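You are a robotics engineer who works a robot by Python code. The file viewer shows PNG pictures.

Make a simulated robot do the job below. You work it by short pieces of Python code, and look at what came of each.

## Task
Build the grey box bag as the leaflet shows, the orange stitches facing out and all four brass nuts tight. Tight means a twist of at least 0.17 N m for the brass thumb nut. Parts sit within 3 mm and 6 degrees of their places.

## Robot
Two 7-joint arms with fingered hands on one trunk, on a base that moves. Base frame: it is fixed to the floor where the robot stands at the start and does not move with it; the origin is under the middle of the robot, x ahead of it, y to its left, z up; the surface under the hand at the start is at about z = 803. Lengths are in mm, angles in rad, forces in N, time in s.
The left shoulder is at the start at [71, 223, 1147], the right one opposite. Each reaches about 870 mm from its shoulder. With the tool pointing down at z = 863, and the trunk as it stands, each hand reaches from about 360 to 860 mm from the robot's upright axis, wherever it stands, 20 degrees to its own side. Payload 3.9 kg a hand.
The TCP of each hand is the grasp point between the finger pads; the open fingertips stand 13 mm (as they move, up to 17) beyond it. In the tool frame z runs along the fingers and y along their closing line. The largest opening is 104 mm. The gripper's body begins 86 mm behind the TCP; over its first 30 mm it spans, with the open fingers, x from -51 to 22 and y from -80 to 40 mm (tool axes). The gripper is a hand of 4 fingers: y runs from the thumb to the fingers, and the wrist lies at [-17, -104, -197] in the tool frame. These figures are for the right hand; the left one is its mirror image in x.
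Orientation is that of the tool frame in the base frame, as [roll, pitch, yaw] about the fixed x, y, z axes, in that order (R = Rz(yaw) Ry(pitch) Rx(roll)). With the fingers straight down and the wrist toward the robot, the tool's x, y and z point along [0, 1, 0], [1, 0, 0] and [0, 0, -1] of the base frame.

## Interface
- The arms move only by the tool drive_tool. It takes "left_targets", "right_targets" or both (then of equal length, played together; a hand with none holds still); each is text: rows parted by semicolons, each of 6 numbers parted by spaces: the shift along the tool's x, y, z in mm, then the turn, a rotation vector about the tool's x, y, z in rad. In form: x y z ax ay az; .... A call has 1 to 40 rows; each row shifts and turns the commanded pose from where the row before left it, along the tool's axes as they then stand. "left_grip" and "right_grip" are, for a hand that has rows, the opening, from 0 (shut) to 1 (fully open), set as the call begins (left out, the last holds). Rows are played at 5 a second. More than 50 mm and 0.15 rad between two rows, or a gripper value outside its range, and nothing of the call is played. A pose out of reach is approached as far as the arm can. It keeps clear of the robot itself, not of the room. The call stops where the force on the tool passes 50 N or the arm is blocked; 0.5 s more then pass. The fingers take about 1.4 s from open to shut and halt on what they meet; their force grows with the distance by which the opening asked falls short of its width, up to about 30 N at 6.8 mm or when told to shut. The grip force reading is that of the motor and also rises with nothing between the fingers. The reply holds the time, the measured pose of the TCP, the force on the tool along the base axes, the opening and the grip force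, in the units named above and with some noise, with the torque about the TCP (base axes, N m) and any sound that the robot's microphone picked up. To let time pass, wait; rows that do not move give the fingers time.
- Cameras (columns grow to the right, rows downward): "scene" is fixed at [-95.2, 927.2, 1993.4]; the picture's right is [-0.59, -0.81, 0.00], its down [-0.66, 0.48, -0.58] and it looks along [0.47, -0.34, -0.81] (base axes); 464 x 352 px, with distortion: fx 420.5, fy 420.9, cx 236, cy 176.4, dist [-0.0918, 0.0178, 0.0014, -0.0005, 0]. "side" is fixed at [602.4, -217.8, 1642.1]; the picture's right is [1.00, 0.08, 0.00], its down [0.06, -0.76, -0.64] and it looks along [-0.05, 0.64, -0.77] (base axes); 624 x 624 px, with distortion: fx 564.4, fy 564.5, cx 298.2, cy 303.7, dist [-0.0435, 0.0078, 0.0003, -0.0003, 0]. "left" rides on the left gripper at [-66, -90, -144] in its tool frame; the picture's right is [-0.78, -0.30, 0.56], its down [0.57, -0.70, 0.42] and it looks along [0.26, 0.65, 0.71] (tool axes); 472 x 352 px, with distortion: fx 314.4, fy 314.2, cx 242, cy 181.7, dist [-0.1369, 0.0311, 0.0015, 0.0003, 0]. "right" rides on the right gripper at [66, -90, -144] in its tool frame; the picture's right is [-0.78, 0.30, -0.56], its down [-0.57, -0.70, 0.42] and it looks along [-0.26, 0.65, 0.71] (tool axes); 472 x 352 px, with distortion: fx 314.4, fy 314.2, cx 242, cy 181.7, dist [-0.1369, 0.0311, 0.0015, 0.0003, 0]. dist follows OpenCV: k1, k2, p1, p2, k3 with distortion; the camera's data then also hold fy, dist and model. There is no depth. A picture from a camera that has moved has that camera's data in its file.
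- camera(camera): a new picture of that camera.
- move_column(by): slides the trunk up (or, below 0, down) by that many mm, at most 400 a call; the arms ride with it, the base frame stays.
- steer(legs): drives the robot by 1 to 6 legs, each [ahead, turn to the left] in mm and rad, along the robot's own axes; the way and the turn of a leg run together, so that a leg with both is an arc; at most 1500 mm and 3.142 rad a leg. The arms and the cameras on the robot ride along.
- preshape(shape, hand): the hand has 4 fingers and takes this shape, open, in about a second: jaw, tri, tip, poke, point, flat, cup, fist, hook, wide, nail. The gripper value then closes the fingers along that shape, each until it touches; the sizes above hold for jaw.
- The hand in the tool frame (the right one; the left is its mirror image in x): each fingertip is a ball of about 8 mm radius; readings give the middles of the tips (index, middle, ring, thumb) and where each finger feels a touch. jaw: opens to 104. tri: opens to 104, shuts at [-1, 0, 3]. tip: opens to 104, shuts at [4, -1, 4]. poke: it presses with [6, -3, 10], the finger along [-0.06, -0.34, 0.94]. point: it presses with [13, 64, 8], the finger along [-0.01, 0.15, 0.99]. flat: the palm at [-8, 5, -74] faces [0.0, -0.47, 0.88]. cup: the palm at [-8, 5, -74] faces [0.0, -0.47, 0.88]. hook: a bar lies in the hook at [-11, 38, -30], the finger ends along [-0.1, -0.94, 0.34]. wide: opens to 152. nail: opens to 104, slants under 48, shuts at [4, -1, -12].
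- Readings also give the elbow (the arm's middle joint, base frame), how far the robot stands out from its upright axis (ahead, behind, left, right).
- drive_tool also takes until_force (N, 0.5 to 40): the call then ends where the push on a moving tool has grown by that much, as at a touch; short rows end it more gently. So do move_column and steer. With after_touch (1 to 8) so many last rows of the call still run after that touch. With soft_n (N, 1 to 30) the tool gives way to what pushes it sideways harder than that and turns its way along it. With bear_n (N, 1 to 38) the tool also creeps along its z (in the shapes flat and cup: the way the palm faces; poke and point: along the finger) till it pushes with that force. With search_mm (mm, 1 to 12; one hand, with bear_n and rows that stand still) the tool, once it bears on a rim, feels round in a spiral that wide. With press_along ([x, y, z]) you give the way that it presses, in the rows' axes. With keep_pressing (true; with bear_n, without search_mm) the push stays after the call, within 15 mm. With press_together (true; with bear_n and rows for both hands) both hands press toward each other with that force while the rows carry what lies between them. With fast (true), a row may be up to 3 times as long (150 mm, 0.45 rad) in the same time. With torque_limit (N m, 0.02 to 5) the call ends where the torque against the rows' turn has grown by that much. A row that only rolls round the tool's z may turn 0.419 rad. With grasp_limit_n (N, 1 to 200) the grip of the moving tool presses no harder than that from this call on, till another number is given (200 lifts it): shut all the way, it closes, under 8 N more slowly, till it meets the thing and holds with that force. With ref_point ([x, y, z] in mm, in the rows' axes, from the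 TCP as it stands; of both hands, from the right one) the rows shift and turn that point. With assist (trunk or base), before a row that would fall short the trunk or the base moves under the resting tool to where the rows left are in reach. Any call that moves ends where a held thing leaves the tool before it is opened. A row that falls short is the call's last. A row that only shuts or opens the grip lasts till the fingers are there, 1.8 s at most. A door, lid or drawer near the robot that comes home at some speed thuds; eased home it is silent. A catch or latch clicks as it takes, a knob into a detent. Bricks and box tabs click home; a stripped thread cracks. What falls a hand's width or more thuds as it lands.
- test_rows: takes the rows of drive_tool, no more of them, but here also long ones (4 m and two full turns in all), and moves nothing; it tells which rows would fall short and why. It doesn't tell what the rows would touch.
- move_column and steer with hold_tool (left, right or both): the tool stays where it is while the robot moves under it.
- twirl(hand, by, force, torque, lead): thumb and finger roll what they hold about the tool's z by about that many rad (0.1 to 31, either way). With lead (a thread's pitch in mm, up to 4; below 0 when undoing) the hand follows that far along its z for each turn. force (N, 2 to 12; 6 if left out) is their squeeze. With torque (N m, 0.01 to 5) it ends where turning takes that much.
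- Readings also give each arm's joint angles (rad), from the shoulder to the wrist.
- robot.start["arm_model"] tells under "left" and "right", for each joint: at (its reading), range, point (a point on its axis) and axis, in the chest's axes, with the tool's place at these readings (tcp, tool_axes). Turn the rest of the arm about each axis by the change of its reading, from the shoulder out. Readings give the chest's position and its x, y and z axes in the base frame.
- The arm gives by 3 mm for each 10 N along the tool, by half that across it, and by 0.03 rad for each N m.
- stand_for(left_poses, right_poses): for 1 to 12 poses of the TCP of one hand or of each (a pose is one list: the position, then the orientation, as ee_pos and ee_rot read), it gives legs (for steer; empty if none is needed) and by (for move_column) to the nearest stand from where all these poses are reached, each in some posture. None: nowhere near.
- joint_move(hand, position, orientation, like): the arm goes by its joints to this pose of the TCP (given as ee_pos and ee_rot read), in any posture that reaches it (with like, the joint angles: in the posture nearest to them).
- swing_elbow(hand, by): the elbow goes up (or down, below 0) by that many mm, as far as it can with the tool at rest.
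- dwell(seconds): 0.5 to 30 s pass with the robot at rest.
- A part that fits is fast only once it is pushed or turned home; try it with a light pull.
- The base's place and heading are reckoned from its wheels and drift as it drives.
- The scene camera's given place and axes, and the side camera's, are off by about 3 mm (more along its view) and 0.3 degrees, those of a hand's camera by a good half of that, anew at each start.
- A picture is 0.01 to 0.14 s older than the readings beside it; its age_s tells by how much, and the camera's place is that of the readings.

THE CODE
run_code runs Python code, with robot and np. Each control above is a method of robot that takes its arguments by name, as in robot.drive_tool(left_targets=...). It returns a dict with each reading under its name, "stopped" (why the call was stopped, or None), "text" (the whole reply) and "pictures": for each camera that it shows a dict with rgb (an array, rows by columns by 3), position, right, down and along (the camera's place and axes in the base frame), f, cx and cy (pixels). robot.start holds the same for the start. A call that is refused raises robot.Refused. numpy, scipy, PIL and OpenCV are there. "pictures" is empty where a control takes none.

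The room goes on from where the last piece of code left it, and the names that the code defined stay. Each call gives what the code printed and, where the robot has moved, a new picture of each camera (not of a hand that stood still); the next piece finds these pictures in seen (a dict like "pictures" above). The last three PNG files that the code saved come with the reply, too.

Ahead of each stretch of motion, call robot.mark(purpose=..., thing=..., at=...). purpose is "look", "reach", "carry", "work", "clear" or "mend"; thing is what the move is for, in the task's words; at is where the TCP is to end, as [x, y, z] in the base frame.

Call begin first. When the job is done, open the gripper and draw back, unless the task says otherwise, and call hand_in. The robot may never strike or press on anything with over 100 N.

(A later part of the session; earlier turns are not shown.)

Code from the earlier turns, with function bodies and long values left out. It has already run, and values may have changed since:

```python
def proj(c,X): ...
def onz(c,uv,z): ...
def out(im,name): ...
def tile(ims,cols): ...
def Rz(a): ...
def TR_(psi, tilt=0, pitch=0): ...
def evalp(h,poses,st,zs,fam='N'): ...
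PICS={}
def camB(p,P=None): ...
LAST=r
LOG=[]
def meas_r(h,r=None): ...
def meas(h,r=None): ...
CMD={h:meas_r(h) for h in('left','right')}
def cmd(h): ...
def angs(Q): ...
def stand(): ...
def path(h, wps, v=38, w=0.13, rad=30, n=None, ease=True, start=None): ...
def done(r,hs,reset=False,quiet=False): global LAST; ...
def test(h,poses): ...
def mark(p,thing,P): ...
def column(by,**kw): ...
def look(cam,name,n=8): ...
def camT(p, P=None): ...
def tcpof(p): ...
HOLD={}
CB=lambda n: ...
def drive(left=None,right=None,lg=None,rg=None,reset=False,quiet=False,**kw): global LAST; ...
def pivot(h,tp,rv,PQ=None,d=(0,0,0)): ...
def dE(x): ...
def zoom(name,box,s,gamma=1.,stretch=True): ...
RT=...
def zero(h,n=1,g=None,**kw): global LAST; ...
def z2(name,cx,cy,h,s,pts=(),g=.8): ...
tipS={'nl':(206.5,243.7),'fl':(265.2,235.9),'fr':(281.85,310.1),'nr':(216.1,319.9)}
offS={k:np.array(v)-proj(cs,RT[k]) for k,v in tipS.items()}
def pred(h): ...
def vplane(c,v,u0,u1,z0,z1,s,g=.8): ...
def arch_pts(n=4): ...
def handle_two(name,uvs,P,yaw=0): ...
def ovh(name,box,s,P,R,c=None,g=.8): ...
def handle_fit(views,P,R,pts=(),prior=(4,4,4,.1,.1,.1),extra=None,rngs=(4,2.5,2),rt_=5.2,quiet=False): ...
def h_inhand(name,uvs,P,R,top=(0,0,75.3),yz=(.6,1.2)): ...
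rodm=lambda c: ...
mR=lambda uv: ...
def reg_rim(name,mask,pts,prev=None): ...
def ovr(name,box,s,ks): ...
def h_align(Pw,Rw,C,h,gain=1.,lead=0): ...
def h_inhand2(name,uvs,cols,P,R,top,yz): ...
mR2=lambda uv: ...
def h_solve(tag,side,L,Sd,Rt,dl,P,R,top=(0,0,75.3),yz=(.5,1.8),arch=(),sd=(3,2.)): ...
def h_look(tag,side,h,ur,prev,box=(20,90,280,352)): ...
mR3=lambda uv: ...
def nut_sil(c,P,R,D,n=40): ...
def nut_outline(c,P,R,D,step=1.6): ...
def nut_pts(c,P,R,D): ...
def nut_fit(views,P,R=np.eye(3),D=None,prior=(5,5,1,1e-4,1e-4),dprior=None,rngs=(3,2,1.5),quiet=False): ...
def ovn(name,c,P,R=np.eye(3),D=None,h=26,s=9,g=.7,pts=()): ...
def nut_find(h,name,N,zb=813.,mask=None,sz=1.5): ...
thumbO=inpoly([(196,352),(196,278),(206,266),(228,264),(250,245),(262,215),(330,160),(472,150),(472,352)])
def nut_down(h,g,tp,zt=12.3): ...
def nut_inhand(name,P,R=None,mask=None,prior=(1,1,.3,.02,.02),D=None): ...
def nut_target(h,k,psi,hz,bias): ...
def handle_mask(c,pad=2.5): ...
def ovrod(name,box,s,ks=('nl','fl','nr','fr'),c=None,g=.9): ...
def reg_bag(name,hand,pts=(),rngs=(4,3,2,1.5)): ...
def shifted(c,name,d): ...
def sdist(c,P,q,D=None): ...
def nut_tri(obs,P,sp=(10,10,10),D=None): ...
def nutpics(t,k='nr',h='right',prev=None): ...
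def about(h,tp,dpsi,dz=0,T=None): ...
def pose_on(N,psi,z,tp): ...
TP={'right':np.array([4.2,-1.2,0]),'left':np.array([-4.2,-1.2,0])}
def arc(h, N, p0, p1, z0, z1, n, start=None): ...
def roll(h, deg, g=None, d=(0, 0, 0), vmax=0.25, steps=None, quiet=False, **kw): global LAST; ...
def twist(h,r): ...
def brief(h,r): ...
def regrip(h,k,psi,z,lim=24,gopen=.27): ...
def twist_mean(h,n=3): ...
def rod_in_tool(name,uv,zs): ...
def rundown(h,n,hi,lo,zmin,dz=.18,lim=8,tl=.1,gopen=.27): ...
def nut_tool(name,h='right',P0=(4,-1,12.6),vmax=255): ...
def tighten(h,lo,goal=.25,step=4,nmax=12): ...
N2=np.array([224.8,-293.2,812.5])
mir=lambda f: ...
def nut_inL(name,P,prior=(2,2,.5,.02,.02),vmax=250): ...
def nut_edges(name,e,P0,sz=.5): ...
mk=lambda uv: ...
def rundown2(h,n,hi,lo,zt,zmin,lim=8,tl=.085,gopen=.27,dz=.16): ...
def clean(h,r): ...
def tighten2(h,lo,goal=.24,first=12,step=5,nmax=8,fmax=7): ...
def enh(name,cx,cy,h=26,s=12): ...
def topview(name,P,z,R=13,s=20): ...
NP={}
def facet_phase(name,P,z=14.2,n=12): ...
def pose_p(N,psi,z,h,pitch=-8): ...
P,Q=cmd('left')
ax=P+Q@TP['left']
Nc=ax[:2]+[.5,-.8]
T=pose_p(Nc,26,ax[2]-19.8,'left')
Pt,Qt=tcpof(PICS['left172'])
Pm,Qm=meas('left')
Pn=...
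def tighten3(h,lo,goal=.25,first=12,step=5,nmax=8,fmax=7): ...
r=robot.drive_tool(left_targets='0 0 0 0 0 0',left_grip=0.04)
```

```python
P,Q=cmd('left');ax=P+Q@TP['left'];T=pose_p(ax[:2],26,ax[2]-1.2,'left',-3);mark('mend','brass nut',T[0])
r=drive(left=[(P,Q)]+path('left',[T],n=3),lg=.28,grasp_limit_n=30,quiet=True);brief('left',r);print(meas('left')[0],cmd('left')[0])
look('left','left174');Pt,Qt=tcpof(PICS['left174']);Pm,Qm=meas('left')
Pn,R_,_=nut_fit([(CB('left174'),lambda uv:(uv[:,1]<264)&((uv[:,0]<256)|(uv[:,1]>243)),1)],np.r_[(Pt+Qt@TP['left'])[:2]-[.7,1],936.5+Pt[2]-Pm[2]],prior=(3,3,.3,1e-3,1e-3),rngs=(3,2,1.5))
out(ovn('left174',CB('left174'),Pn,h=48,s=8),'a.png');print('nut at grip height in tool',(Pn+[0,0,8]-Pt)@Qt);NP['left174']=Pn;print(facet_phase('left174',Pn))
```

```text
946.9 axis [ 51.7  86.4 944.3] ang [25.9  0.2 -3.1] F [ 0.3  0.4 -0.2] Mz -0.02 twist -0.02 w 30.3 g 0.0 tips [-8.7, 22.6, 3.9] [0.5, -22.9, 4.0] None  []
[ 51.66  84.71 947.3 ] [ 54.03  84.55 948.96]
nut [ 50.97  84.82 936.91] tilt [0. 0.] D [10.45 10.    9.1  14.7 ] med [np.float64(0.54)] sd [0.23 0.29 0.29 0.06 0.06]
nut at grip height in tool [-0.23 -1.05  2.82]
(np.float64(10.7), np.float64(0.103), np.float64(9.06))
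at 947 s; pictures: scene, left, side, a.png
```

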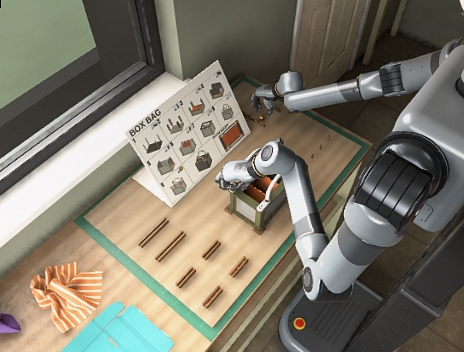

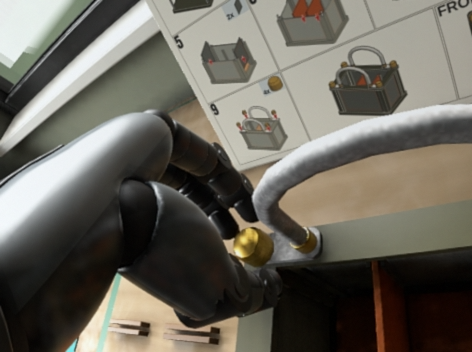

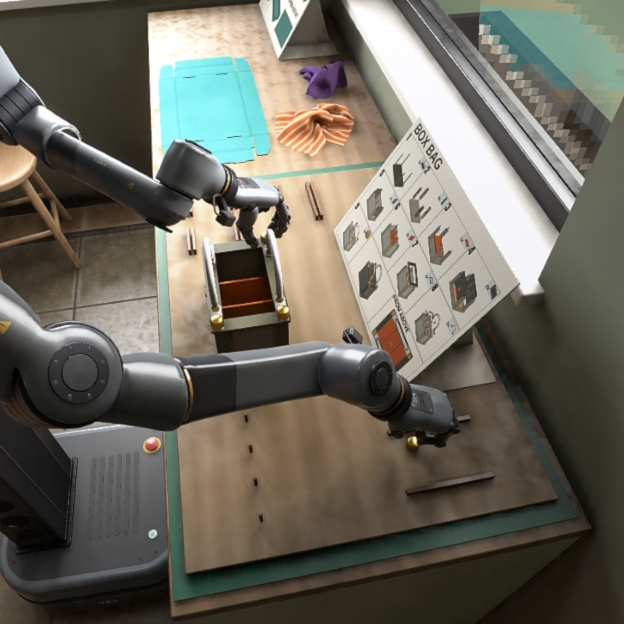

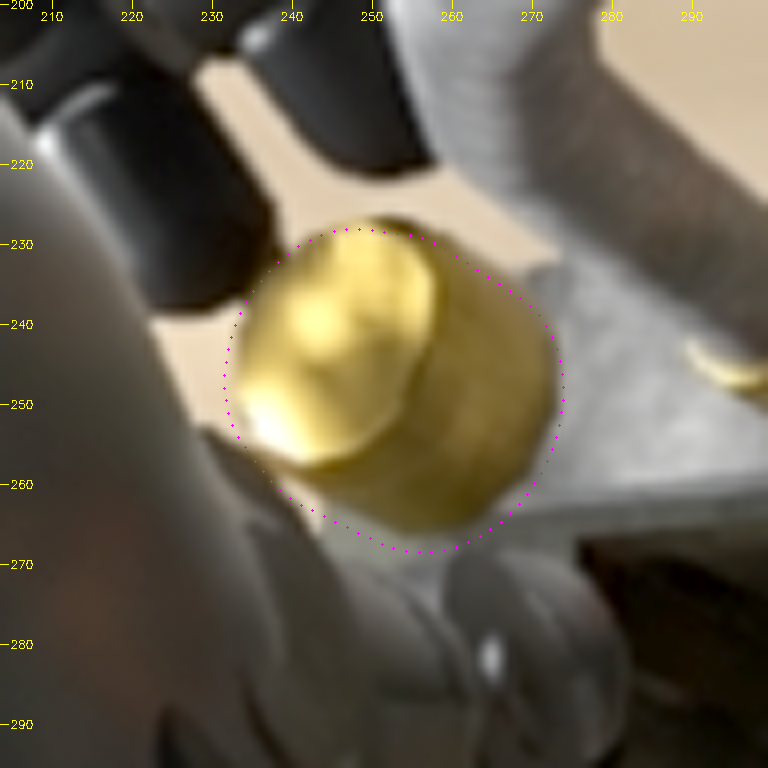

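```python
mark('work','brass nut',cmd('left')[0])
r=robot.drive_tool(left_targets='0 0 0 0 0 0',left_grip=0.0,grasp_limit_n=30);done(r,['left'],quiet=True);brief('left',r)
if clean('left',r) and r['left_grasp_force']>12:print(tighten3('left',-22,goal=.245))
look('left','left175');look('side','side175');Pt,Qt=tcpof(PICS['left175']);Pm,Qm=meas('left')
Pn,R_,_=nut_fit([(CB('left175'),lambda uv:(uv[:,1]<264),1)],np.r_[(Pt+Qt@TP['left'])[:2]-[.7,1],936.5+Pt[2]-Pm[2]],prior=(3,3,.3,1e-3,1e-3),rngs=(4,3,2,1.5));NP['left175']=Pn;print(facet_phase('left175',Pn))
out(tile([ovn('left175',CB('left175'),Pn,h=48,s=8),zoom('side175',(190,205,315,350),5,.7)],2),'a.png')
```

```text
948.4 axis [ 51.7  86.4 943.9] ang [25.9  0.2 -3.1] F [0.8 0.3 0.4] Mz 0.00 twist 0.00 w 15.9 g 21.3 tips [-7.7, 16.8, 4.0] [0.9, -13.2, 2.1] [[-4.5, 13.0, 4.0], [8.8, 12.3, 4.0], None, [0.7, -7.2, 2.8]]  []
949.3 axis [ 51.7  89.4 945.1] ang [14.5  0.4 -2.8] F [ 1.4  2.7 -0.5] Mz 0.08 twist 0.08 w 15.4 g 30.0 tips [-7.7, 16.8, 4.0] [-2.0, -12.9, 2.5] [[-5.8, 12.8, 3.5], [9.1, 12.7, 4.7], None, [-1.4, -6.7, 3.8]]  []
950.0 axis [ 50.8  87.3 951.7] ang [ 9.2  0.  -3.2] F [-2.7  3.9 12.3] Mz 0.16 twist 0.15 w 11.5 g 29.9 tips [-7.5, 14.7, 2.2] [0.2, -4.3, -1.8] [[-5.2, 12.2, 8.2], [7.6, 13.4, 11.5], None, [2.1, -4.1, 7.0]]  []
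951.9 axis [ 50.5  87.4 951.1] ang [ 9.2  0.  -3.2] F [-0.7  0.5 -0.3] Mz 0.05 twist 0.05 w 28.4 g 0.0 tips [-8.7, 22.4, 3.8] [-0.2, -24.3, 2.9] None  []
slip
nut [ 51.42  84.54 938.05] tilt [0. 0.] D [10.45 10.    9.1  14.7 ] med [np.float64(0.27)] sd [0.26 0.2  0.29 0.06 0.06]
(np.float64(0.1), np.float64(0.02), np.float64(8.72))
at 952 s; pictures: scene, left, side, a.png
```

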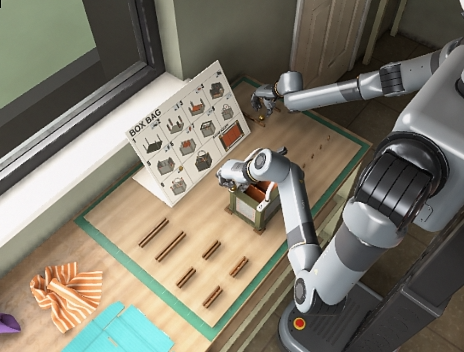

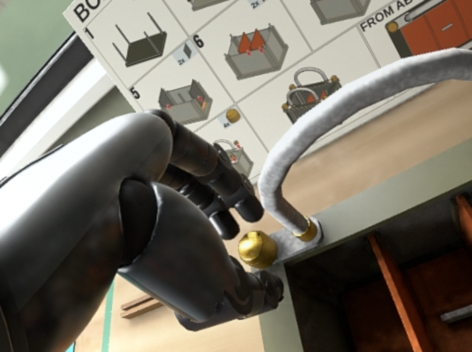

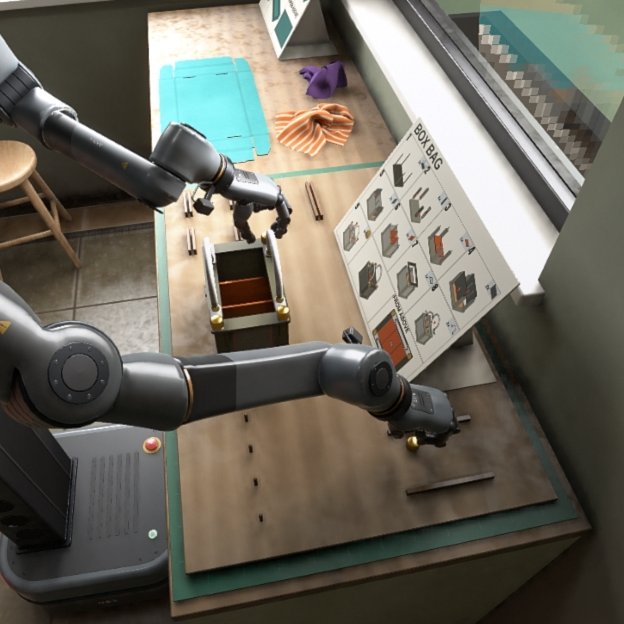

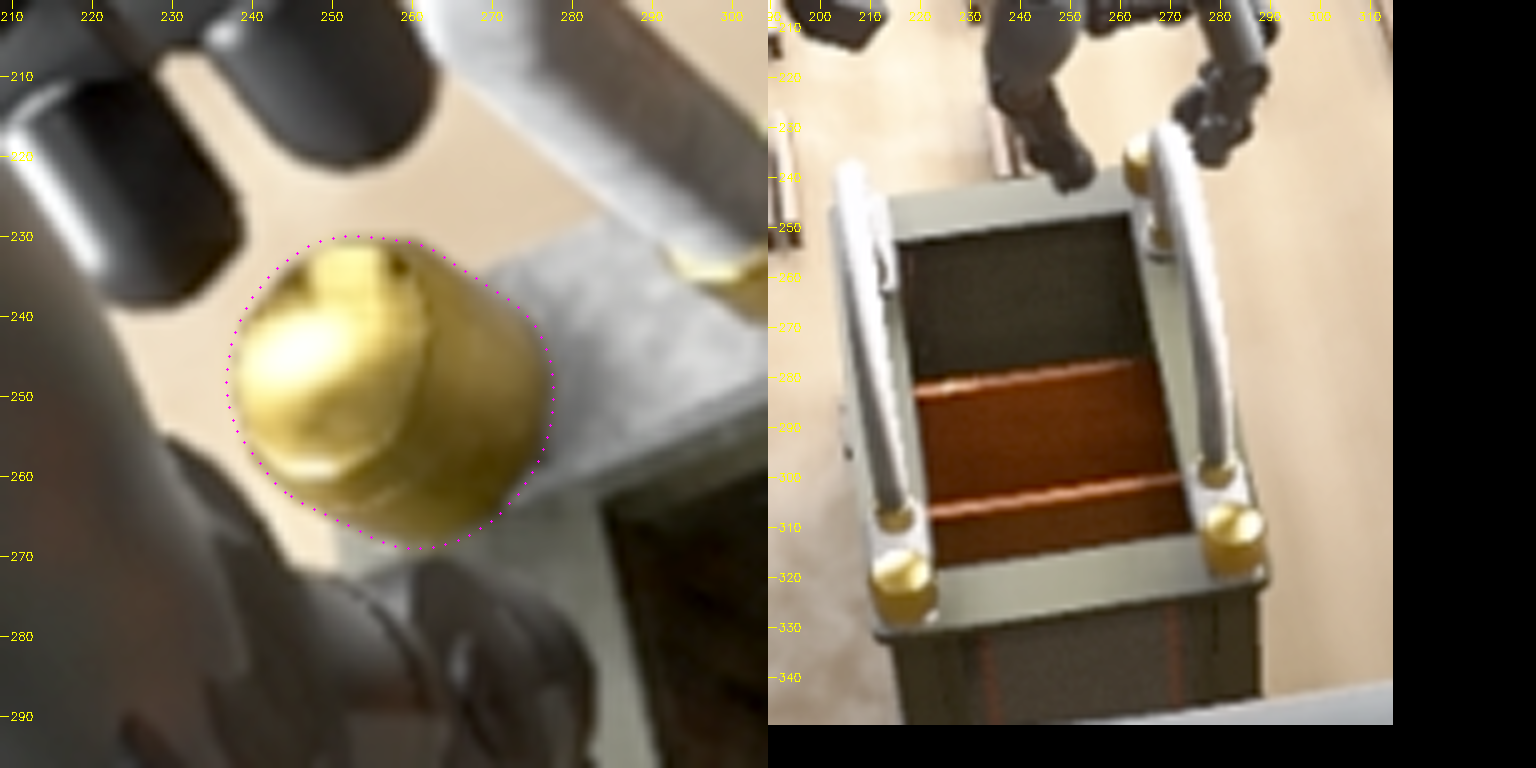

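```python
Z=[1230,1280,1330,1380,1429]
for k in('nl','fl'):
    m,q,pts=evalp('right',[(RT[k]+[0,0,3],(p,0)) for p in(130,150,170,185,200)],stand()[0],Z);print(k);print(m.round(2));print(q[:,2].round(2))
    print((pts[2,2]).round())
for r_ in LOG:
    if 923.5<r_['time']<930 or 882<r_['time']<885:print(r_['time'],r_['left_fingertips'][:2],r_['left_fingertips'][3],r_.get('left_touch'),r_['left_moment'])
```

```text
nl
[[0.67 0.73 0.78 0.72 0.65]
 [0.62 0.65 0.68 0.62 0.54]
 [0.47 0.51 0.53 0.5  0.4 ]
 [0.37 0.41 0.43 0.4  0.28]
 [0.29 0.33 0.35 0.31 0.17]]
[[ 0.98  0.38 -1.24  1.69  1.55 -1.17 -0.97]
 [ 1.09  0.28 -1.28  1.52  1.74 -1.32 -1.33]
 [ 1.21  0.17 -1.35  1.36  1.86 -1.47 -1.65]
 [ 1.29  0.08 -1.41  1.25  1.91 -1.57 -1.88]
 [ 1.36  0.   -1.48  1.18  1.93 -1.66 -2.1 ]]
[[  70. -154.    0.]
 [  89. -219.   13.]
 [ 170. -217.  -19.]
 [ 356. -183.  -96.]
 [ 401.  -82. -120.]
 [ 484.  133. -186.]
 [ 452.  138. -230.]]
fl
[[ 0.64  0.67  0.6   0.51  0.38]
 [ 0.46  0.49  0.45  0.29 -1.  ]
 [ 0.28  0.3   0.13 -1.   -1.  ]
 [ 0.15  0.12 -1.   -1.   -1.  ]
 [ 0.04 -1.   -1.   -1.   -1.  ]]
[[ 1.1   0.2  -1.13  1.18  1.69 -1.3  -1.28]
 [ 1.22  0.05 -1.18  0.89  1.8  -1.49 -1.67]
 [ 1.34 -0.27 -1.07  0.36  1.65 -1.72 -2.14]
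 [ 1.28 -0.2  -1.12  0.59  1.59 -1.82 -2.23]
 [ 1.36 -0.26 -1.21  0.46  1.59 -1.87 -2.49]]
[[  70. -154.    0.]
 [  90. -219.   15.]
 [ 161. -179.  -14.]
 [ 316.  -59.  -73.]
 [ 405.    2. -108.]
 [ 589.  135. -185.]
 [ 556.  140. -229.]]
882.9 [[-7.4, 14.3, 2.8], [11.2, 14.3, 2.4]] [0.1, -13.6, 2.1] [[-5.1, 12.2, 3.1], [8.0, 9.6, 3.1], None, [-0.6, -8.9, 4.4]] [-0.05, 0.05, -0.04]
884.0 [[-8.6, 16.6, 4.1], [11.2, 10.1, 3.1]] [-4.0, -14.3, 1.7] [[-5.5, 11.0, 3.6], [6.5, 8.0, 5.3], None, [-2.6, -8.2, 4.5]] [-0.01, 0.04, 0.18]
884.6 [[-8.6, 16.6, 4.1], [10.8, 12.4, 2.9]] [-4.0, -14.3, 1.7] [[-6.1, 12.4, 3.0], [7.2, 9.0, 5.4], None, [-2.8, -9.0, 4.3]] [-0.01, 0.06, 0.21]
924.0 [[-8.2, 14.7, 4.2], [11.4, 13.6, 3.4]] [-0.1, -13.8, 1.8] [[-6.4, 11.5, 4.3], [7.9, 10.0, 2.3], None, [0.2, -9.2, 1.0]] [0.04, -0.04, -0.01]
925.3 [[-8.2, 14.7, 4.2], [11.9, 11.6, 3.7]] [-2.5, -13.7, 2.3] [[-5.2, 11.9, 4.4], [7.6, 8.6, 5.1], None, [-1.8, -9.9, 1.2]] [0.05, -0.04, 0.05]
926.1 [[-8.2, 14.7, 4.2], [11.9, 11.6, 3.7]] [-2.5, -13.7, 2.3] [[-5.0, 11.1, 3.2], [7.1, 8.7, 5.8], None, [-1.2, -9.2, 1.3]] [0.19, -0.07, 0.14]
926.6 [[-8.2, 14.7, 4.2], [10.4, 11.4, 3.1]] [-1.2, -13.7, 2.2] [[-4.9, 10.5, 3.2], [7.4, 7.4, 6.5], None, [-1.6, -9.2, 0.4]] [0.14, -0.08, 0.1]
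927.2 [[-8.2, 14.7, 4.2], [10.4, 11.4, 3.1]] [-1.2, -13.7, 2.2] [[-6.2, 10.8, 4.5], [6.6, 7.7, 6.8], None, [-1.4, -9.6, 1.0]] [0.08, -0.07, 0.23]
927.8 [[-8.2, 14.7, 4.2], [10.4, 11.4, 3.1]] [-1.2, -13.7, 2.2] [[-5.4, 11.5, 3.0], [6.9, 7.7, 6.9], None, [0.1, -9.1, 0.8]] [0.14, -0.16, 0.17]
928.6 [[-8.2, 14.7, 4.2], [10.4, 11.4, 3.1]] [-1.2, -13.7, 2.2] [[-6.2, 11.5, 2.8], [6.4, 7.9, 7.3], None, [-0.2, -8.7, 2.6]] [0.13, -0.07, 0.29]
929.1 [[-8.2, 14.7, 4.2], [10.4, 11.4, 3.1]] [-1.2, -13.7, 2.2] [[-5.9, 10.2, 2.6], [7.1, 7.6, 7.2], None, [-0.8, -9.1, 1.7]] [0.12, -0.07, 0.29]
929.6 [[-8.2, 14.7, 4.2], [10.4, 11.4, 3.1]] [-1.2, -13.7, 2.2] [[-6.5, 10.8, 2.6], [6.9, 8.5, 6.5], None, [0.7, -8.9, 1.2]] [0.14, -0.05, 0.24]
at 952 s; pictures: none, as the robot has not moved
```

```python
CMD['left']=meas_r('left');P,Q=cmd('left');PK=(np.array([10.,300,1095]),TR_(-90))
ps=path('left',[(P+[0,3,24],Q),(P+[-5,70,70],TR_(-10)),PK],v=30,w=.14,rad=[12,35,10]);test('left',ps)
m,q,pts=evalp('left',[((10,300,995),(-90,0))],stand()[0],[1330]);print(m,pts[0,0].round())
mark('clear','brass nut',PK[0]);r=drive(left=ps,quiet=True);brief('left',r)
mark('reach','brass nut',cmd('right')[0]);r=column(-95,hold_tool='right')
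look('right','right176');look('left','left176');look('side','side176')
TP['right']=np.array([-1.2,1.,0])
Pn2,gR=nut_find('right','right176',N2,mask=lambda uv:~thumbO(uv))
out(tile([ovn('right176',CB('right176'),Pn2,h=40,s=7),zoom('left176',(220,0,472,200),4,.8)],2),'a.png')
```

```text
every row is in reach
left fingertips at the last pose, as now bent (base frame): [[375.0, 686.0, 1085.0], [395.0, 691.0, 1085.0], [405.0, 725.0, 1143.0], [372.0, 733.0, 1086.0]]
[[0.62]] [[  70.  153.    0.]
 [  71.  223.    0.]
 [  74.  307.  -21.]
 [ 110.  501.  -75.]
 [ 221.  487.  -90.]
 [ 453.  449. -138.]
 [ 454.  416. -182.]]
955.6 axis [  14.7  298.3 1085.6] ang [-90.1  -0.1   0. ] F [-0.1  0.7 -0.4] Mz -0.03 twist -0.03 w 27.5 g 0.2 tips [-8.7, 21.4, 4.2] [-0.2, -24.3, 2.9] None  []
L t 957.5 P [ 12.2 300.  994. ] ang [-90.14  -0.06   0.15] dP [ 2.2 -0.  -6. ] dR [ 0.15  0.06 -0.14] F [-1.3 -0.9  0.2] M [ 0.    0.04 -0.02] w 27.5 g 0.1 
   q [0.145, 1.403, -0.351, 1.869, 1.981, -1.204, -1.318] elb [-305.  468. 1284.] tips [[-8.7, 21.4, 4.2], [11.3, 22.0, 4.2], [30.2, -7.5, -54.4], [-0.2, -24.3, 2.9]]
R t 957.5 P [ 225.1 -291.6  855.4] ang [-7.98  0.   -0.26] dP [ 1.7 -2.5 -3.1] dR [-0.04 -0.26  0.02] F [-0.2 -0.7  0.2] M [-0.02 -0.   -0.05] w 34.7 g 0.1 
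   q [0.524, 0.62, -0.826, 1.264, 0.305, -0.829, 0.955] elb [-205. -397. 1136.] tips [[8.7, 24.4, 4.2], [-11.4, 23.4, 3.1], [-30.1, -7.2, -54.5], [0.6, -25.0, 2.3]]
nut [ 223.89 -292.68  811.66] tilt [-0. -0.] D [10.45 10.    9.1  14.7 ] med [np.float64(0.37)] sd [0.56 0.48 1.15 0.01 0.01]
nut base in tool [-1.24  0.56 45.53]
at 958 s; pictures: scene, left, side
```

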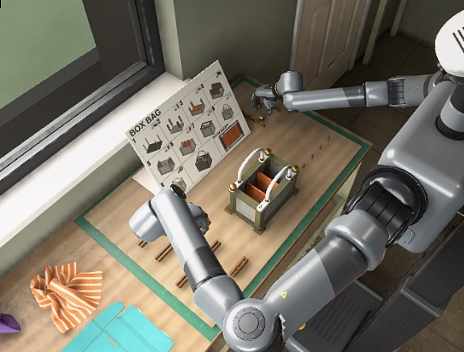

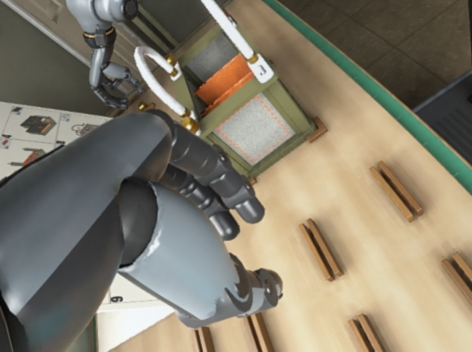

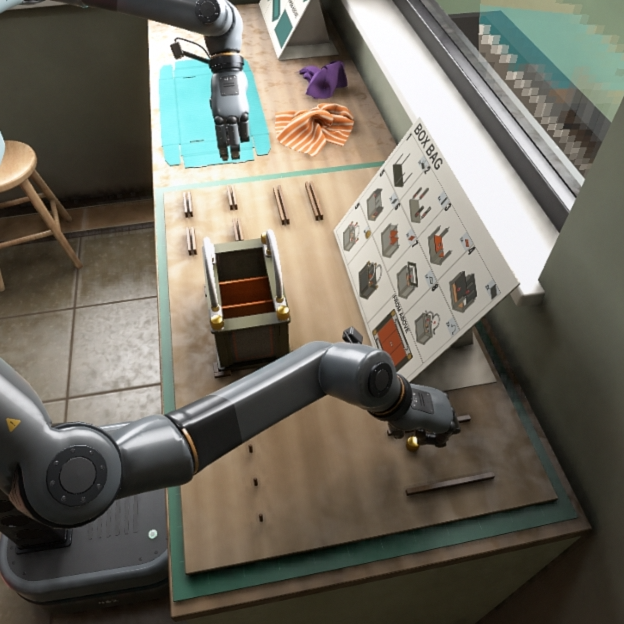

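```python
mark('reach','brass nut',cmd('right')[0]-[0,0,33])
r=nut_down('right',gR,TP['right'],zt=12.0)
r=zero('right',1,g=0,grasp_limit_n=8)
look('right','right177')
mkR=lambda uv:(uv[:,1]<250)&(uv[:,0]<248)&~((uv[:,1]<231)&(uv[:,0]>222))
gi=nut_fit([(camT(PICS['right177']),mkR,1)],np.array([-1.2,.5,12.5]),np.diag([1.,-1,-1]),prior=(2,2,.4,.1,.1),rngs=(3,2,1.5));print(gi[1][:,2])
out(tile([ovn('right177',camT(PICS['right177']),gi[0],gi[1],h=36,s=10),zoom('left176',(238,46,286,94),15,.8)],2),'a.png')
```

```text
R t 959.7 P [ 223.8 -290.4  824.7] ang [-7.98  0.   -0.21] dP [ 0.8 -1.3 -0.3] dR [-0.03 -0.2   0.02] F [-0.   0.6  1.1] M [-0.01  0.02 -0.01] w 34.9 g 0.0 
   q [0.527, 0.559, -0.845, 1.138, 0.269, -0.745, 0.963] elb [-202. -382. 1129.] tips [[8.7, 24.4, 4.2], [-11.4, 23.4, 3.1], [-30.1, -7.2, -54.5], [0.6, -25.0, 2.3]]
   >> right_touch: [-, -, -, [3.9, -29.8, 12.9]]
   >> right joints allow a turn about the tool's z of: [1.222, -0.524]
   >> stopped in row 4 (right hand): the force on the tool changed by as much as was asked; the commanded pose now lies on the row's line, as far along as the tool got
R t 961.2 P [ 223.7 -290.6  824.9] ang [-7.98  0.   -0.21] dP [ 0.7 -1.5 -0.1] dR [-0.03 -0.2   0.02] F [-1.1 -0.5  1.3] M [-0.02  0.04 -0.02] w 15.3 g 5.3 
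   q [0.527, 0.559, -0.845, 1.138, 0.269, -0.747, 0.963] elb [-202. -382. 1129.] tips [[8.2, 13.2, 3.7], [-12.0, 14.2, 3.9], [-29.6, -6.5, -56.1], [0.7, -16.9, 2.6]]
   >> left_mean force: [0.02, 0.0, -0.09]
   >> right_mean force: [-0.17, 0.07, 1.18]
   >> right_touch: [[4.6, 8.7, 2.9], [-8.2, 10.3, 2.3], -, [-0.5, -12.9, 5.2]]
   >> right joints allow a turn about the tool's z of: [1.222, -0.524]
nut [-2.38 -0.43 12.49] tilt [1.5  2.12] D [10.45 10.    9.1  14.7 ] med [np.float64(0.22)] sd [0.36 0.72 0.4  4.94 3.18]
[ 0.04  0.03 -1.  ]
at 961 s; pictures: scene, right, side, a.png
```

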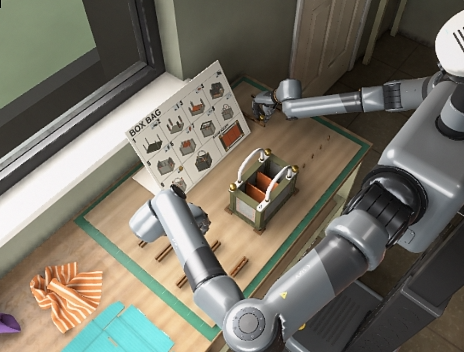

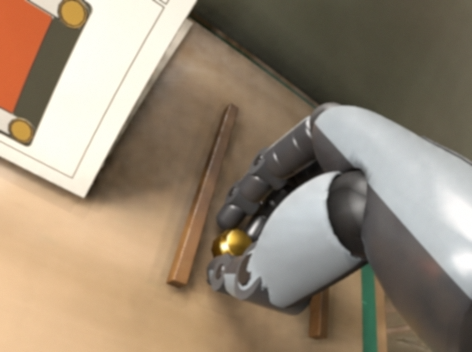

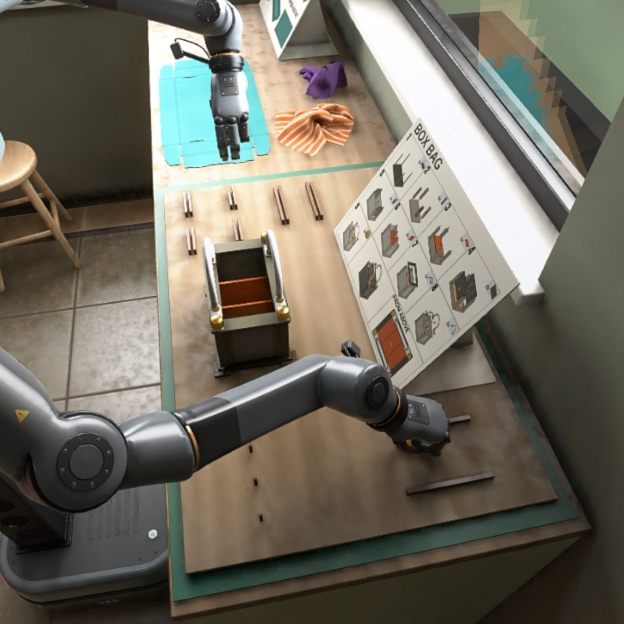

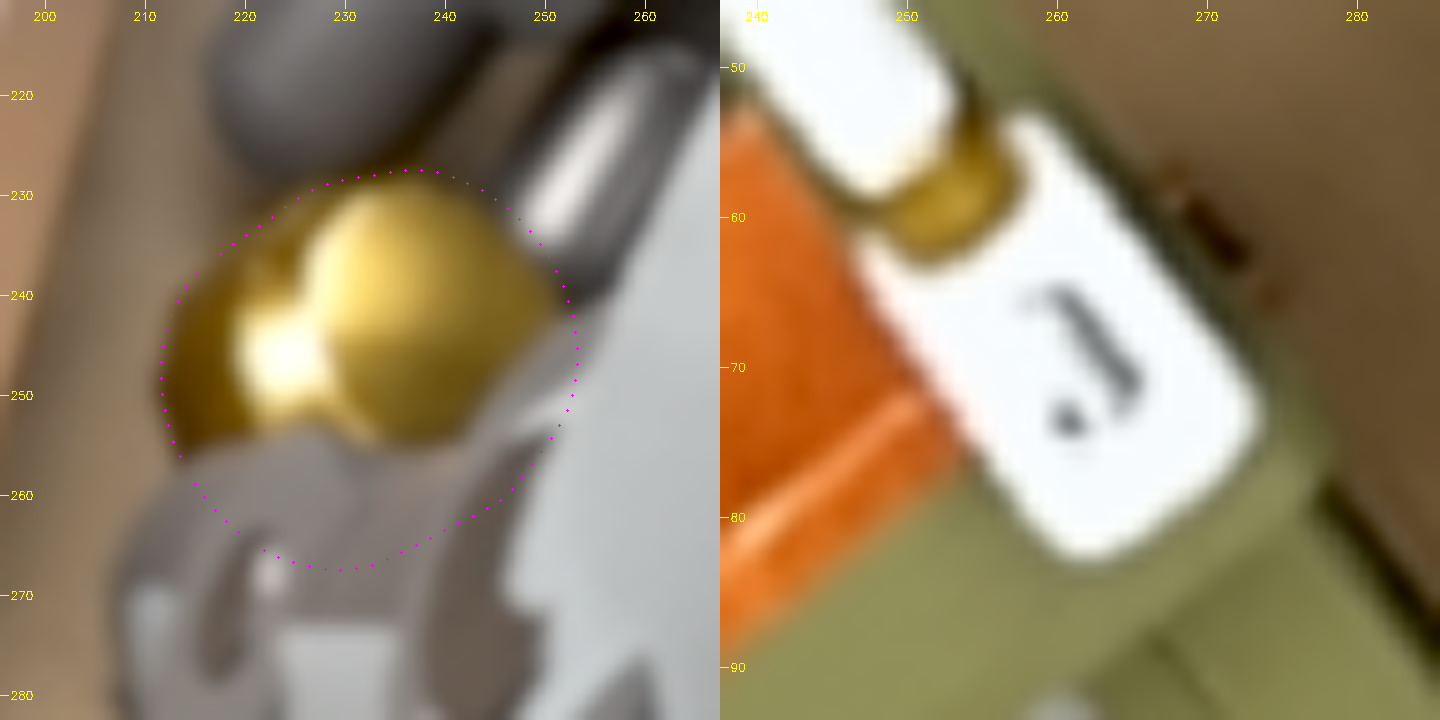

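```python
HOLD['right']=(gi[0],np.diag([1.,-1,-1]))
P,Q=cmd('right');Q1=TR_(172)
tgt=RT['nl']+[.5,0,-1.7+14]-Q1@gi[0]
wps=[(P+[0,0,40],Q),(np.array([120,-235,990.]),TR_(40)),(np.array([-10,-70,1062.]),TR_(100)),(np.array([-58,75,1062.]),TR_(150)),(tgt+[0,22,45],TR_(170)),(tgt+[0,3,12],Q1),(tgt,Q1)]
ps=path('right',wps,v=34,w=.135,rad=[15,50,50,30,15,6,5]);print(len(ps));test('right',ps)
m,q,pts=evalp('right',[(p[0],(angs(p[1])[0],0)) for p in ps],stand()[0],[stand()[1]])
st=stand();Rs=Rz(np.radians(st[0][2]))
for p,mm,qq,pp in zip(ps,m[:,0],q[:,0],pts[:,0]):print(p[0].round(),angs(p[1])[0].round(),mm.round(2),qq.round(2),(Rs@pp[3]+[st[0][0],st[0][1],st[1]]).round(),(Rs@pp[5]+[st[0][0],st[0][1],st[1]]).round())
```

```text
28
every row is in reach
right fingertips at the last pose, as now bent (base frame): [[359.0, 475.0, 964.0], [355.0, 494.0, 964.0], [374.0, 516.0, 1024.0], [389.0, 487.0, 965.0]]
[ 223. -289.  838.] -8.0 0.97 [ 0.51  0.57 -0.81  1.19  0.27 -0.79  0.94] [-205. -387. 1129.] [ 117. -291. 1034.]
[ 222. -288.  862.] -7.0 1.02 [ 0.51  0.62 -0.81  1.29  0.31 -0.85  0.93] [-207. -401. 1136.] [ 116. -292. 1059.]
[ 207. -281.  884.] -1.0 1.07 [ 0.49  0.71 -0.81  1.44  0.39 -0.86  0.84] [-217. -423. 1145.] [ 103. -296. 1081.]
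[ 191. -272.  904.] 7.0 0.94 [ 0.47  0.8  -0.82  1.57  0.48 -0.85  0.72] [-226. -443. 1157.] [  89. -302. 1100.]
[ 175. -264.  924.] 15.0 0.83 [ 0.46  0.88 -0.82  1.69  0.59 -0.84  0.61] [-233. -461. 1172.] [  78. -306. 1120.]
[ 158. -255.  944.] 22.0 0.73 [ 0.46  0.95 -0.81  1.79  0.71 -0.84  0.47] [-239. -475. 1186.] [  68. -310. 1140.]
[ 142. -246.  964.] 30.0 0.64 [ 0.46  1.01 -0.79  1.87  0.83 -0.84  0.34] [-243. -487. 1200.] [  60. -313. 1160.]
[ 125. -235.  981.] 37.0 0.57 [ 0.47  1.06 -0.77  1.95  0.95 -0.85  0.19] [-246. -495. 1211.] [  53. -312. 1178.]
[ 109. -220.  995.] 45.0 0.51 [ 0.48  1.09 -0.75  2.    1.06 -0.88  0.06] [-246. -499. 1219.] [  47. -305. 1191.]
[  92. -200. 1005.] 53.0 0.46 [ 0.5   1.09 -0.75  2.05  1.15 -0.91 -0.05] [-243. -499. 1223.] [  43. -293. 1202.]
[  76. -179. 1014.] 60.0 0.43 [ 0.52  1.09 -0.76  2.09  1.23 -0.94 -0.16] [-237. -497. 1225.] [  39. -278. 1211.]
[  59. -158. 1024.] 68.0 0.39 [ 0.56  1.08 -0.77  2.12  1.3  -0.98 -0.26] [-229. -494. 1228.] [  36. -261. 1220.]
[  43. -137. 1033.] 76.0 0.37 [ 0.61  1.06 -0.79  2.14  1.37 -1.02 -0.34] [-218. -490. 1230.] [  33. -242. 1229.]
[  26. -116. 1042.] 83.0 0.35 [ 0.66  1.04 -0.82  2.16  1.44 -1.06 -0.42] [-206. -483. 1234.] [  31. -222. 1238.]
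[  10.  -95. 1051.] 91.0 0.34 [ 0.72  1.01 -0.85  2.17  1.51 -1.1  -0.49] [-192. -475. 1238.] [  28. -199. 1247.]
[  -4.  -74. 1058.] 99.0 0.35 [ 0.8   0.97 -0.9   2.17  1.57 -1.13 -0.57] [-175. -463. 1242.] [  28. -175. 1254.]
[ -15.  -52. 1061.] 106.0 0.37 [ 0.87  0.92 -0.95  2.14  1.62 -1.17 -0.65] [-156. -447. 1246.] [  30. -148. 1258.]
[ -23.  -30. 1062.] 114.0 0.42 [ 0.94  0.85 -1.    2.09  1.68 -1.2  -0.73] [-137. -427. 1249.] [  34. -119. 1259.]
[ -31.   -8. 1062.] 121.0 0.48 [ 1.01  0.77 -1.05  2.03  1.73 -1.23 -0.82] [-119. -404. 1253.] [  38.  -88. 1259.]
[ -38.   14. 1062.] 129.0 0.55 [ 1.08  0.68 -1.09  1.96  1.78 -1.27 -0.91] [-103. -378. 1257.] [  41.  -56. 1259.]
[ -45.   36. 1062.] 137.0 0.63 [ 1.14  0.59 -1.12  1.89  1.82 -1.31 -1.01] [ -90. -350. 1262.] [  42.  -23. 1259.]
[ -52.   58. 1062.] 144.0 0.65 [ 1.2   0.5  -1.16  1.8   1.87 -1.35 -1.1 ] [ -79. -320. 1268.] [  42.   11. 1258.]
[ -57.   77. 1055.] 152.0 0.61 [ 1.24  0.4  -1.19  1.7   1.9  -1.4  -1.22] [ -72. -290. 1272.] [  43.   43. 1252.]
[ -56.   91. 1039.] 160.0 0.56 [ 1.28  0.31 -1.24  1.58  1.93 -1.44 -1.36] [ -70. -260. 1273.] [  47.   70. 1236.]
[ -55.  104. 1021.] 167.0 0.52 [ 1.31  0.21 -1.28  1.44  1.94 -1.49 -1.51] [ -71. -229. 1273.] [  50.   97. 1218.]
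[-55.  99. 998.] 171.0 0.5 [ 1.29  0.18 -1.32  1.4   1.93 -1.5  -1.61] [ -75. -222. 1265.] [  51.   99. 1195.]
[-55.  89. 980.] 172.0 0.51 [ 1.26  0.19 -1.34  1.39  1.9  -1.5  -1.64] [ -77. -227. 1257.] [  51.   91. 1176.]
[-55.  87. 969.] 172.0 0.51 [ 1.25  0.18 -1.35  1.38  1.89 -1.49 -1.66] [ -79. -228. 1251.] [  51.   89. 1166.]
at 961 s; pictures: scene, side
```

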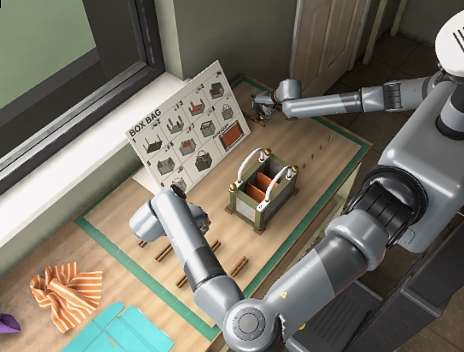

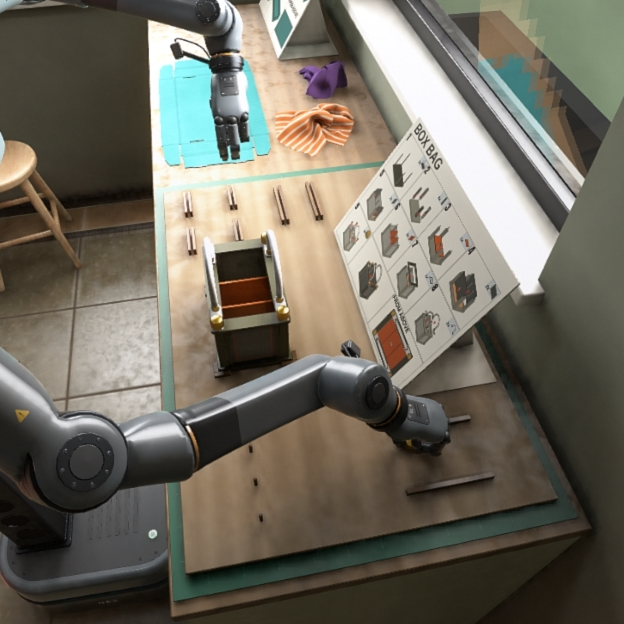

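```python
import inspect
for p,q in ps: print(p.round(1),angs(q).round(1))
print(cmd('right')[0],meas('right')[0],RT,offS,tipS,TP)
```

```text
[ 223.  -289.1  837.9] [-8.  0. -0.]
[ 221.5 -288.3  862.4] [-7.3  0.  -0. ]
[ 207.3 -280.8  884.1] [-0.7  0.  -0. ]
[ 190.9 -272.2  903.9] [ 7.  0. -0.]
[ 174.5 -263.6  923.8] [14.6  0.  -0. ]
[ 158.2 -255.   943.7] [22.2  0.  -0. ]
[ 141.8 -246.4  963.5] [29.8  0.  -0. ]
[ 125.4 -235.   981. ] [37.5  0.  -0. ]
[ 108.9 -219.6  994.9] [45.1  0.  -0. ]
[  92.4 -200.  1005.3] [52.7  0.  -0. ]
[  75.9 -179.  1014.4] [60.4  0.  -0. ]
[  59.3 -158.  1023.6] [68.  0. -0.]
[  42.8 -137.  1032.7] [75.6  0.  -0. ]
[  26.3 -116.1 1041.9] [83.3  0.  -0. ]
[   9.9  -95.1 1050.9] [90.9  0.  -0. ]
[  -4.2  -73.8 1057.6] [98.5  0.  -0. ]
[ -15.2  -52.1 1061.3] [106.1   0.   -0. ]
[ -23.2  -30.1 1062. ] [113.8   0.   -0. ]
[ -30.5   -7.9 1062. ] [121.4   0.   -0. ]
[ -37.9   14.2 1062. ] [129.   0.  -0.]
[ -45.2   36.3 1062. ] [136.7   0.   -0. ]
[ -52.5   58.4 1061.9] [144.3   0.   -0. ]
[ -56.7   77.1 1055.4] [151.9   0.   -0. ]
[ -56.4   91.  1039.3] [159.5   0.   -0. ]
[ -55.1  103.7 1021.2] [167.2   0.   -0. ]
[-54.6  99.  998. ] [171.   0.  -0.]
[-54.6  89.2 979.6] [172.   0.  -0.]
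[-54.6  86.5 969.5] [172.   0.  -0.]
[ 223.04 -289.05  824.97] [ 223.75 -290.57  824.9 ] {'nl': array([-54.38,  88.8 , 944.7 ]), 'fl': array([ 51.16,  89.2 , 944.7 ]), 'nr': array([-53.71, -86.72, 944.7 ]), 'fr': array([ 51.83, -86.31, 944.7 ])} {'nl': array([ 0.15, -0.36]), 'fl': array([ 0.08, -0.19]), 'fr': array([-0.13, -0.38]), 'nr': array([ 0.01, -0.55])} {'nl': (206.5, 243.7), 'fl': (265.2, 235.9), 'fr': (281.85, 310.1), 'nr': (216.1, 319.9)} {'right': array([-1.2,  1. ,  0. ]), 'left': array([1.5, 0.6, 3. ])}
at 961 s; pictures: none, as the robot has not moved
```

```python
mark('carry','brass nut',tgt); r=drive(right=ps)
for c in ['right','side','left','scene']: look(c,c+'178')
out(tile([PICS['right178']['rgb'],PICS['left178']['rgb']],2),'a.png')
```

```text
R t 967.3 P [-53.7  85.8 969.1] ang [171.89  -0.11   0.09] dP [ 0.9 -0.7 -0.4] dR [ 0.1  -0.11 -0.11] F [ 0.1  0.5 -1. ] M [ 0.02 -0.04 -0.01] w 13.3 g 6.0 
   q [1.129, 0.164, -1.23, 1.398, 1.747, -1.595, -1.627] elb [ -89. -231. 1219.] tips [[8.1, 13.0, 3.4], [-11.0, 14.1, 4.3], [-30.2, -4.5, -64.0], [0.7, -16.9, 2.6]]
   >> right_touch: [[3.9, 7.7, 4.1], [-9.3, 10.1, 2.3], -, [-1.8, -9.9, 2.0]]
   >> right joints allow a turn about the tool's z of: [3.316, -1.745]
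at 967 s; pictures: scene, right, side, a.png
```

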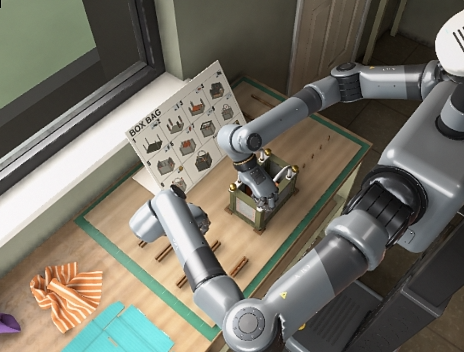

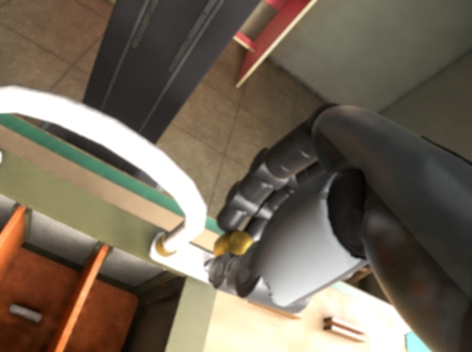

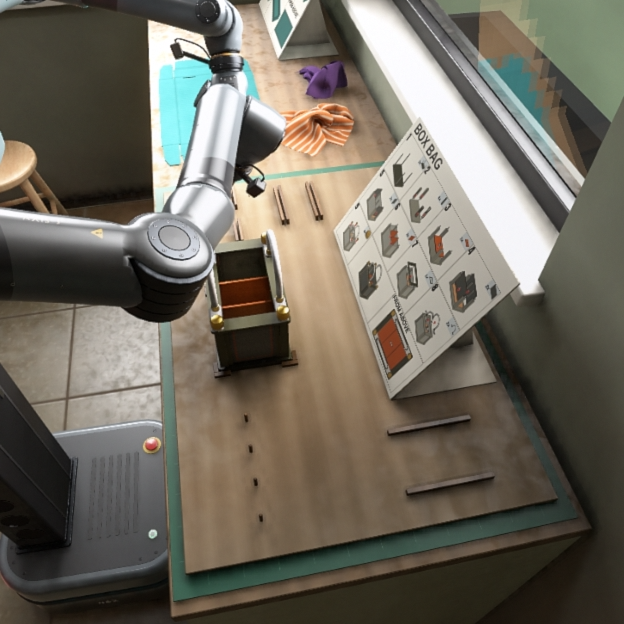

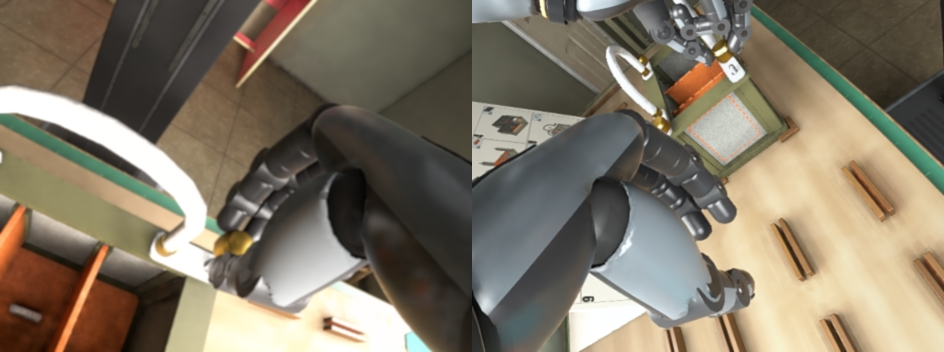

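```python
g2=nut_fit([(camT(PICS['right178']),mkR,1)],gi[0],gi[1],prior=(3,3,.5,1e-3,1e-3),rngs=(3,2,1.5))
P,Q=meas('right'); Nw=P+Q@g2[0]; print('nut world',Nw, 'rod',RT['nl'])
cl=camB(PICS['left178'])
print('left cam: rod tip',proj(cl,RT['nl']),'nut base',proj(cl,Nw))
a=ovn('right178',camT(PICS['right178']),g2[0],g2[1],h=40,s=7)
b=z2('left178',255,60,35,8,[proj(cl,RT['nl']),proj(cl,Nw)],g=1.0)
c_=z2('left178',255,60,35,8,[],g=1.6)
d_=z2('right178',215,255,35,8,[],g=1.6)
out(tile([a,d_,b,c_],2),'a.png')
```

```text
nut [-3.41 -0.62 12.51] tilt [-0. -0.] D [10.45 10.    9.1  14.7 ] med [np.float64(0.19)] sd [0.27 0.54 0.5  0.06 0.06]
nut world [-52.6   89.11 956.6 ] rod [-54.38  88.8  944.7 ]
left cam: rod tip [261.44  61.49] nut base [254.41  55.11]
at 967 s; pictures: a.png
```

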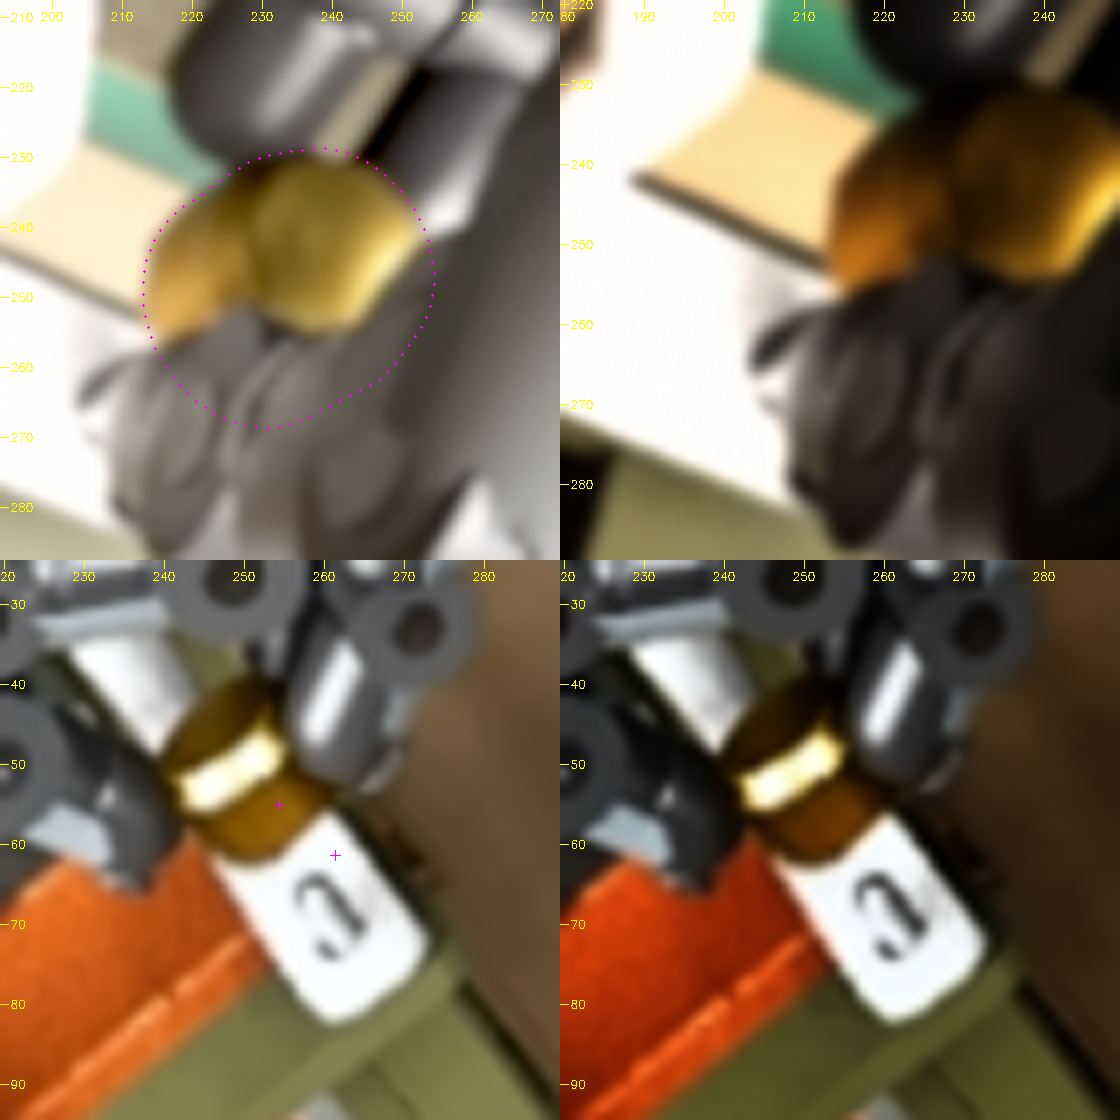

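```python
cl=camB(PICS['left178'])
mkL=lambda uv:(uv[:,1]>52)|(uv[:,0]<247)
N0=onz(cl,np.array([250.5,51.5]),Nw[2]+7.3)-[0,0,7.3]
gl=nut_fit([(cl,mkL,1)],N0,np.eye(3),prior=(4,4,.01,1e-3,1e-3),rngs=(3,2,1.5))
for uv,z in [((259,66.5),944.7),((259.3,66),944.7),((262.3,71.7),934.9),((263,72.5),934.9)]: print(uv,onz(cl,np.array(uv,float),z), onz(cl,np.array(uv,float),z)-gl[0])
print('cam pos',cl['position'])
cr=camB(PICS['right178']);print('right cam: rod tip/base',proj(cr,RT['nl']),proj(cr,RT['nl']-[0,0,9.8]))
a=ovn('left178',cl,gl[0],gl[1],h=26,s=11,g=1)
rodc=lambda c,B:[proj(c,B+[3*np.cos(t)*k,3*np.sin(t)*k,z]) for t in np.linspace(0,6.28,9)[:-1] for z,k in [(0,1.2),(9.8,.8)]]
b=z2('left178',260,68,14,20,[],g=2.2)
d_=z2('right178',210,262,18,15,[proj(cr,RT['nl']),proj(cr,RT['nl']-[0,0,9.8])],g=1.6)
out(tile([a,b,d_],2),'a.png')
```

```text
nut [-52.58  89.23 956.6 ] tilt [0. 0.] D [10.45 10.    9.1  14.7 ] med [np.float64(0.44)] sd [0.42 0.61 0.01 0.06 0.06]
(259, 66.5) [-49.08  93.35 944.7 ] [  3.5    4.12 -11.9 ]
(259.3, 66) [-49.65  92.97 944.7 ] [  2.93   3.74 -11.9 ]
(262.3, 71.7) [-48.4   90.57 934.9 ] [  4.18   1.34 -21.7 ]
(263, 72.5) [-48.49  92.61 934.9 ] [  4.09   3.38 -21.7 ]
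cam pos [ -51.85  388.79 1139.25]
right cam: rod tip/base [219.16 255.5 ] [211.6  259.22]
at 967 s; pictures: a.png
```

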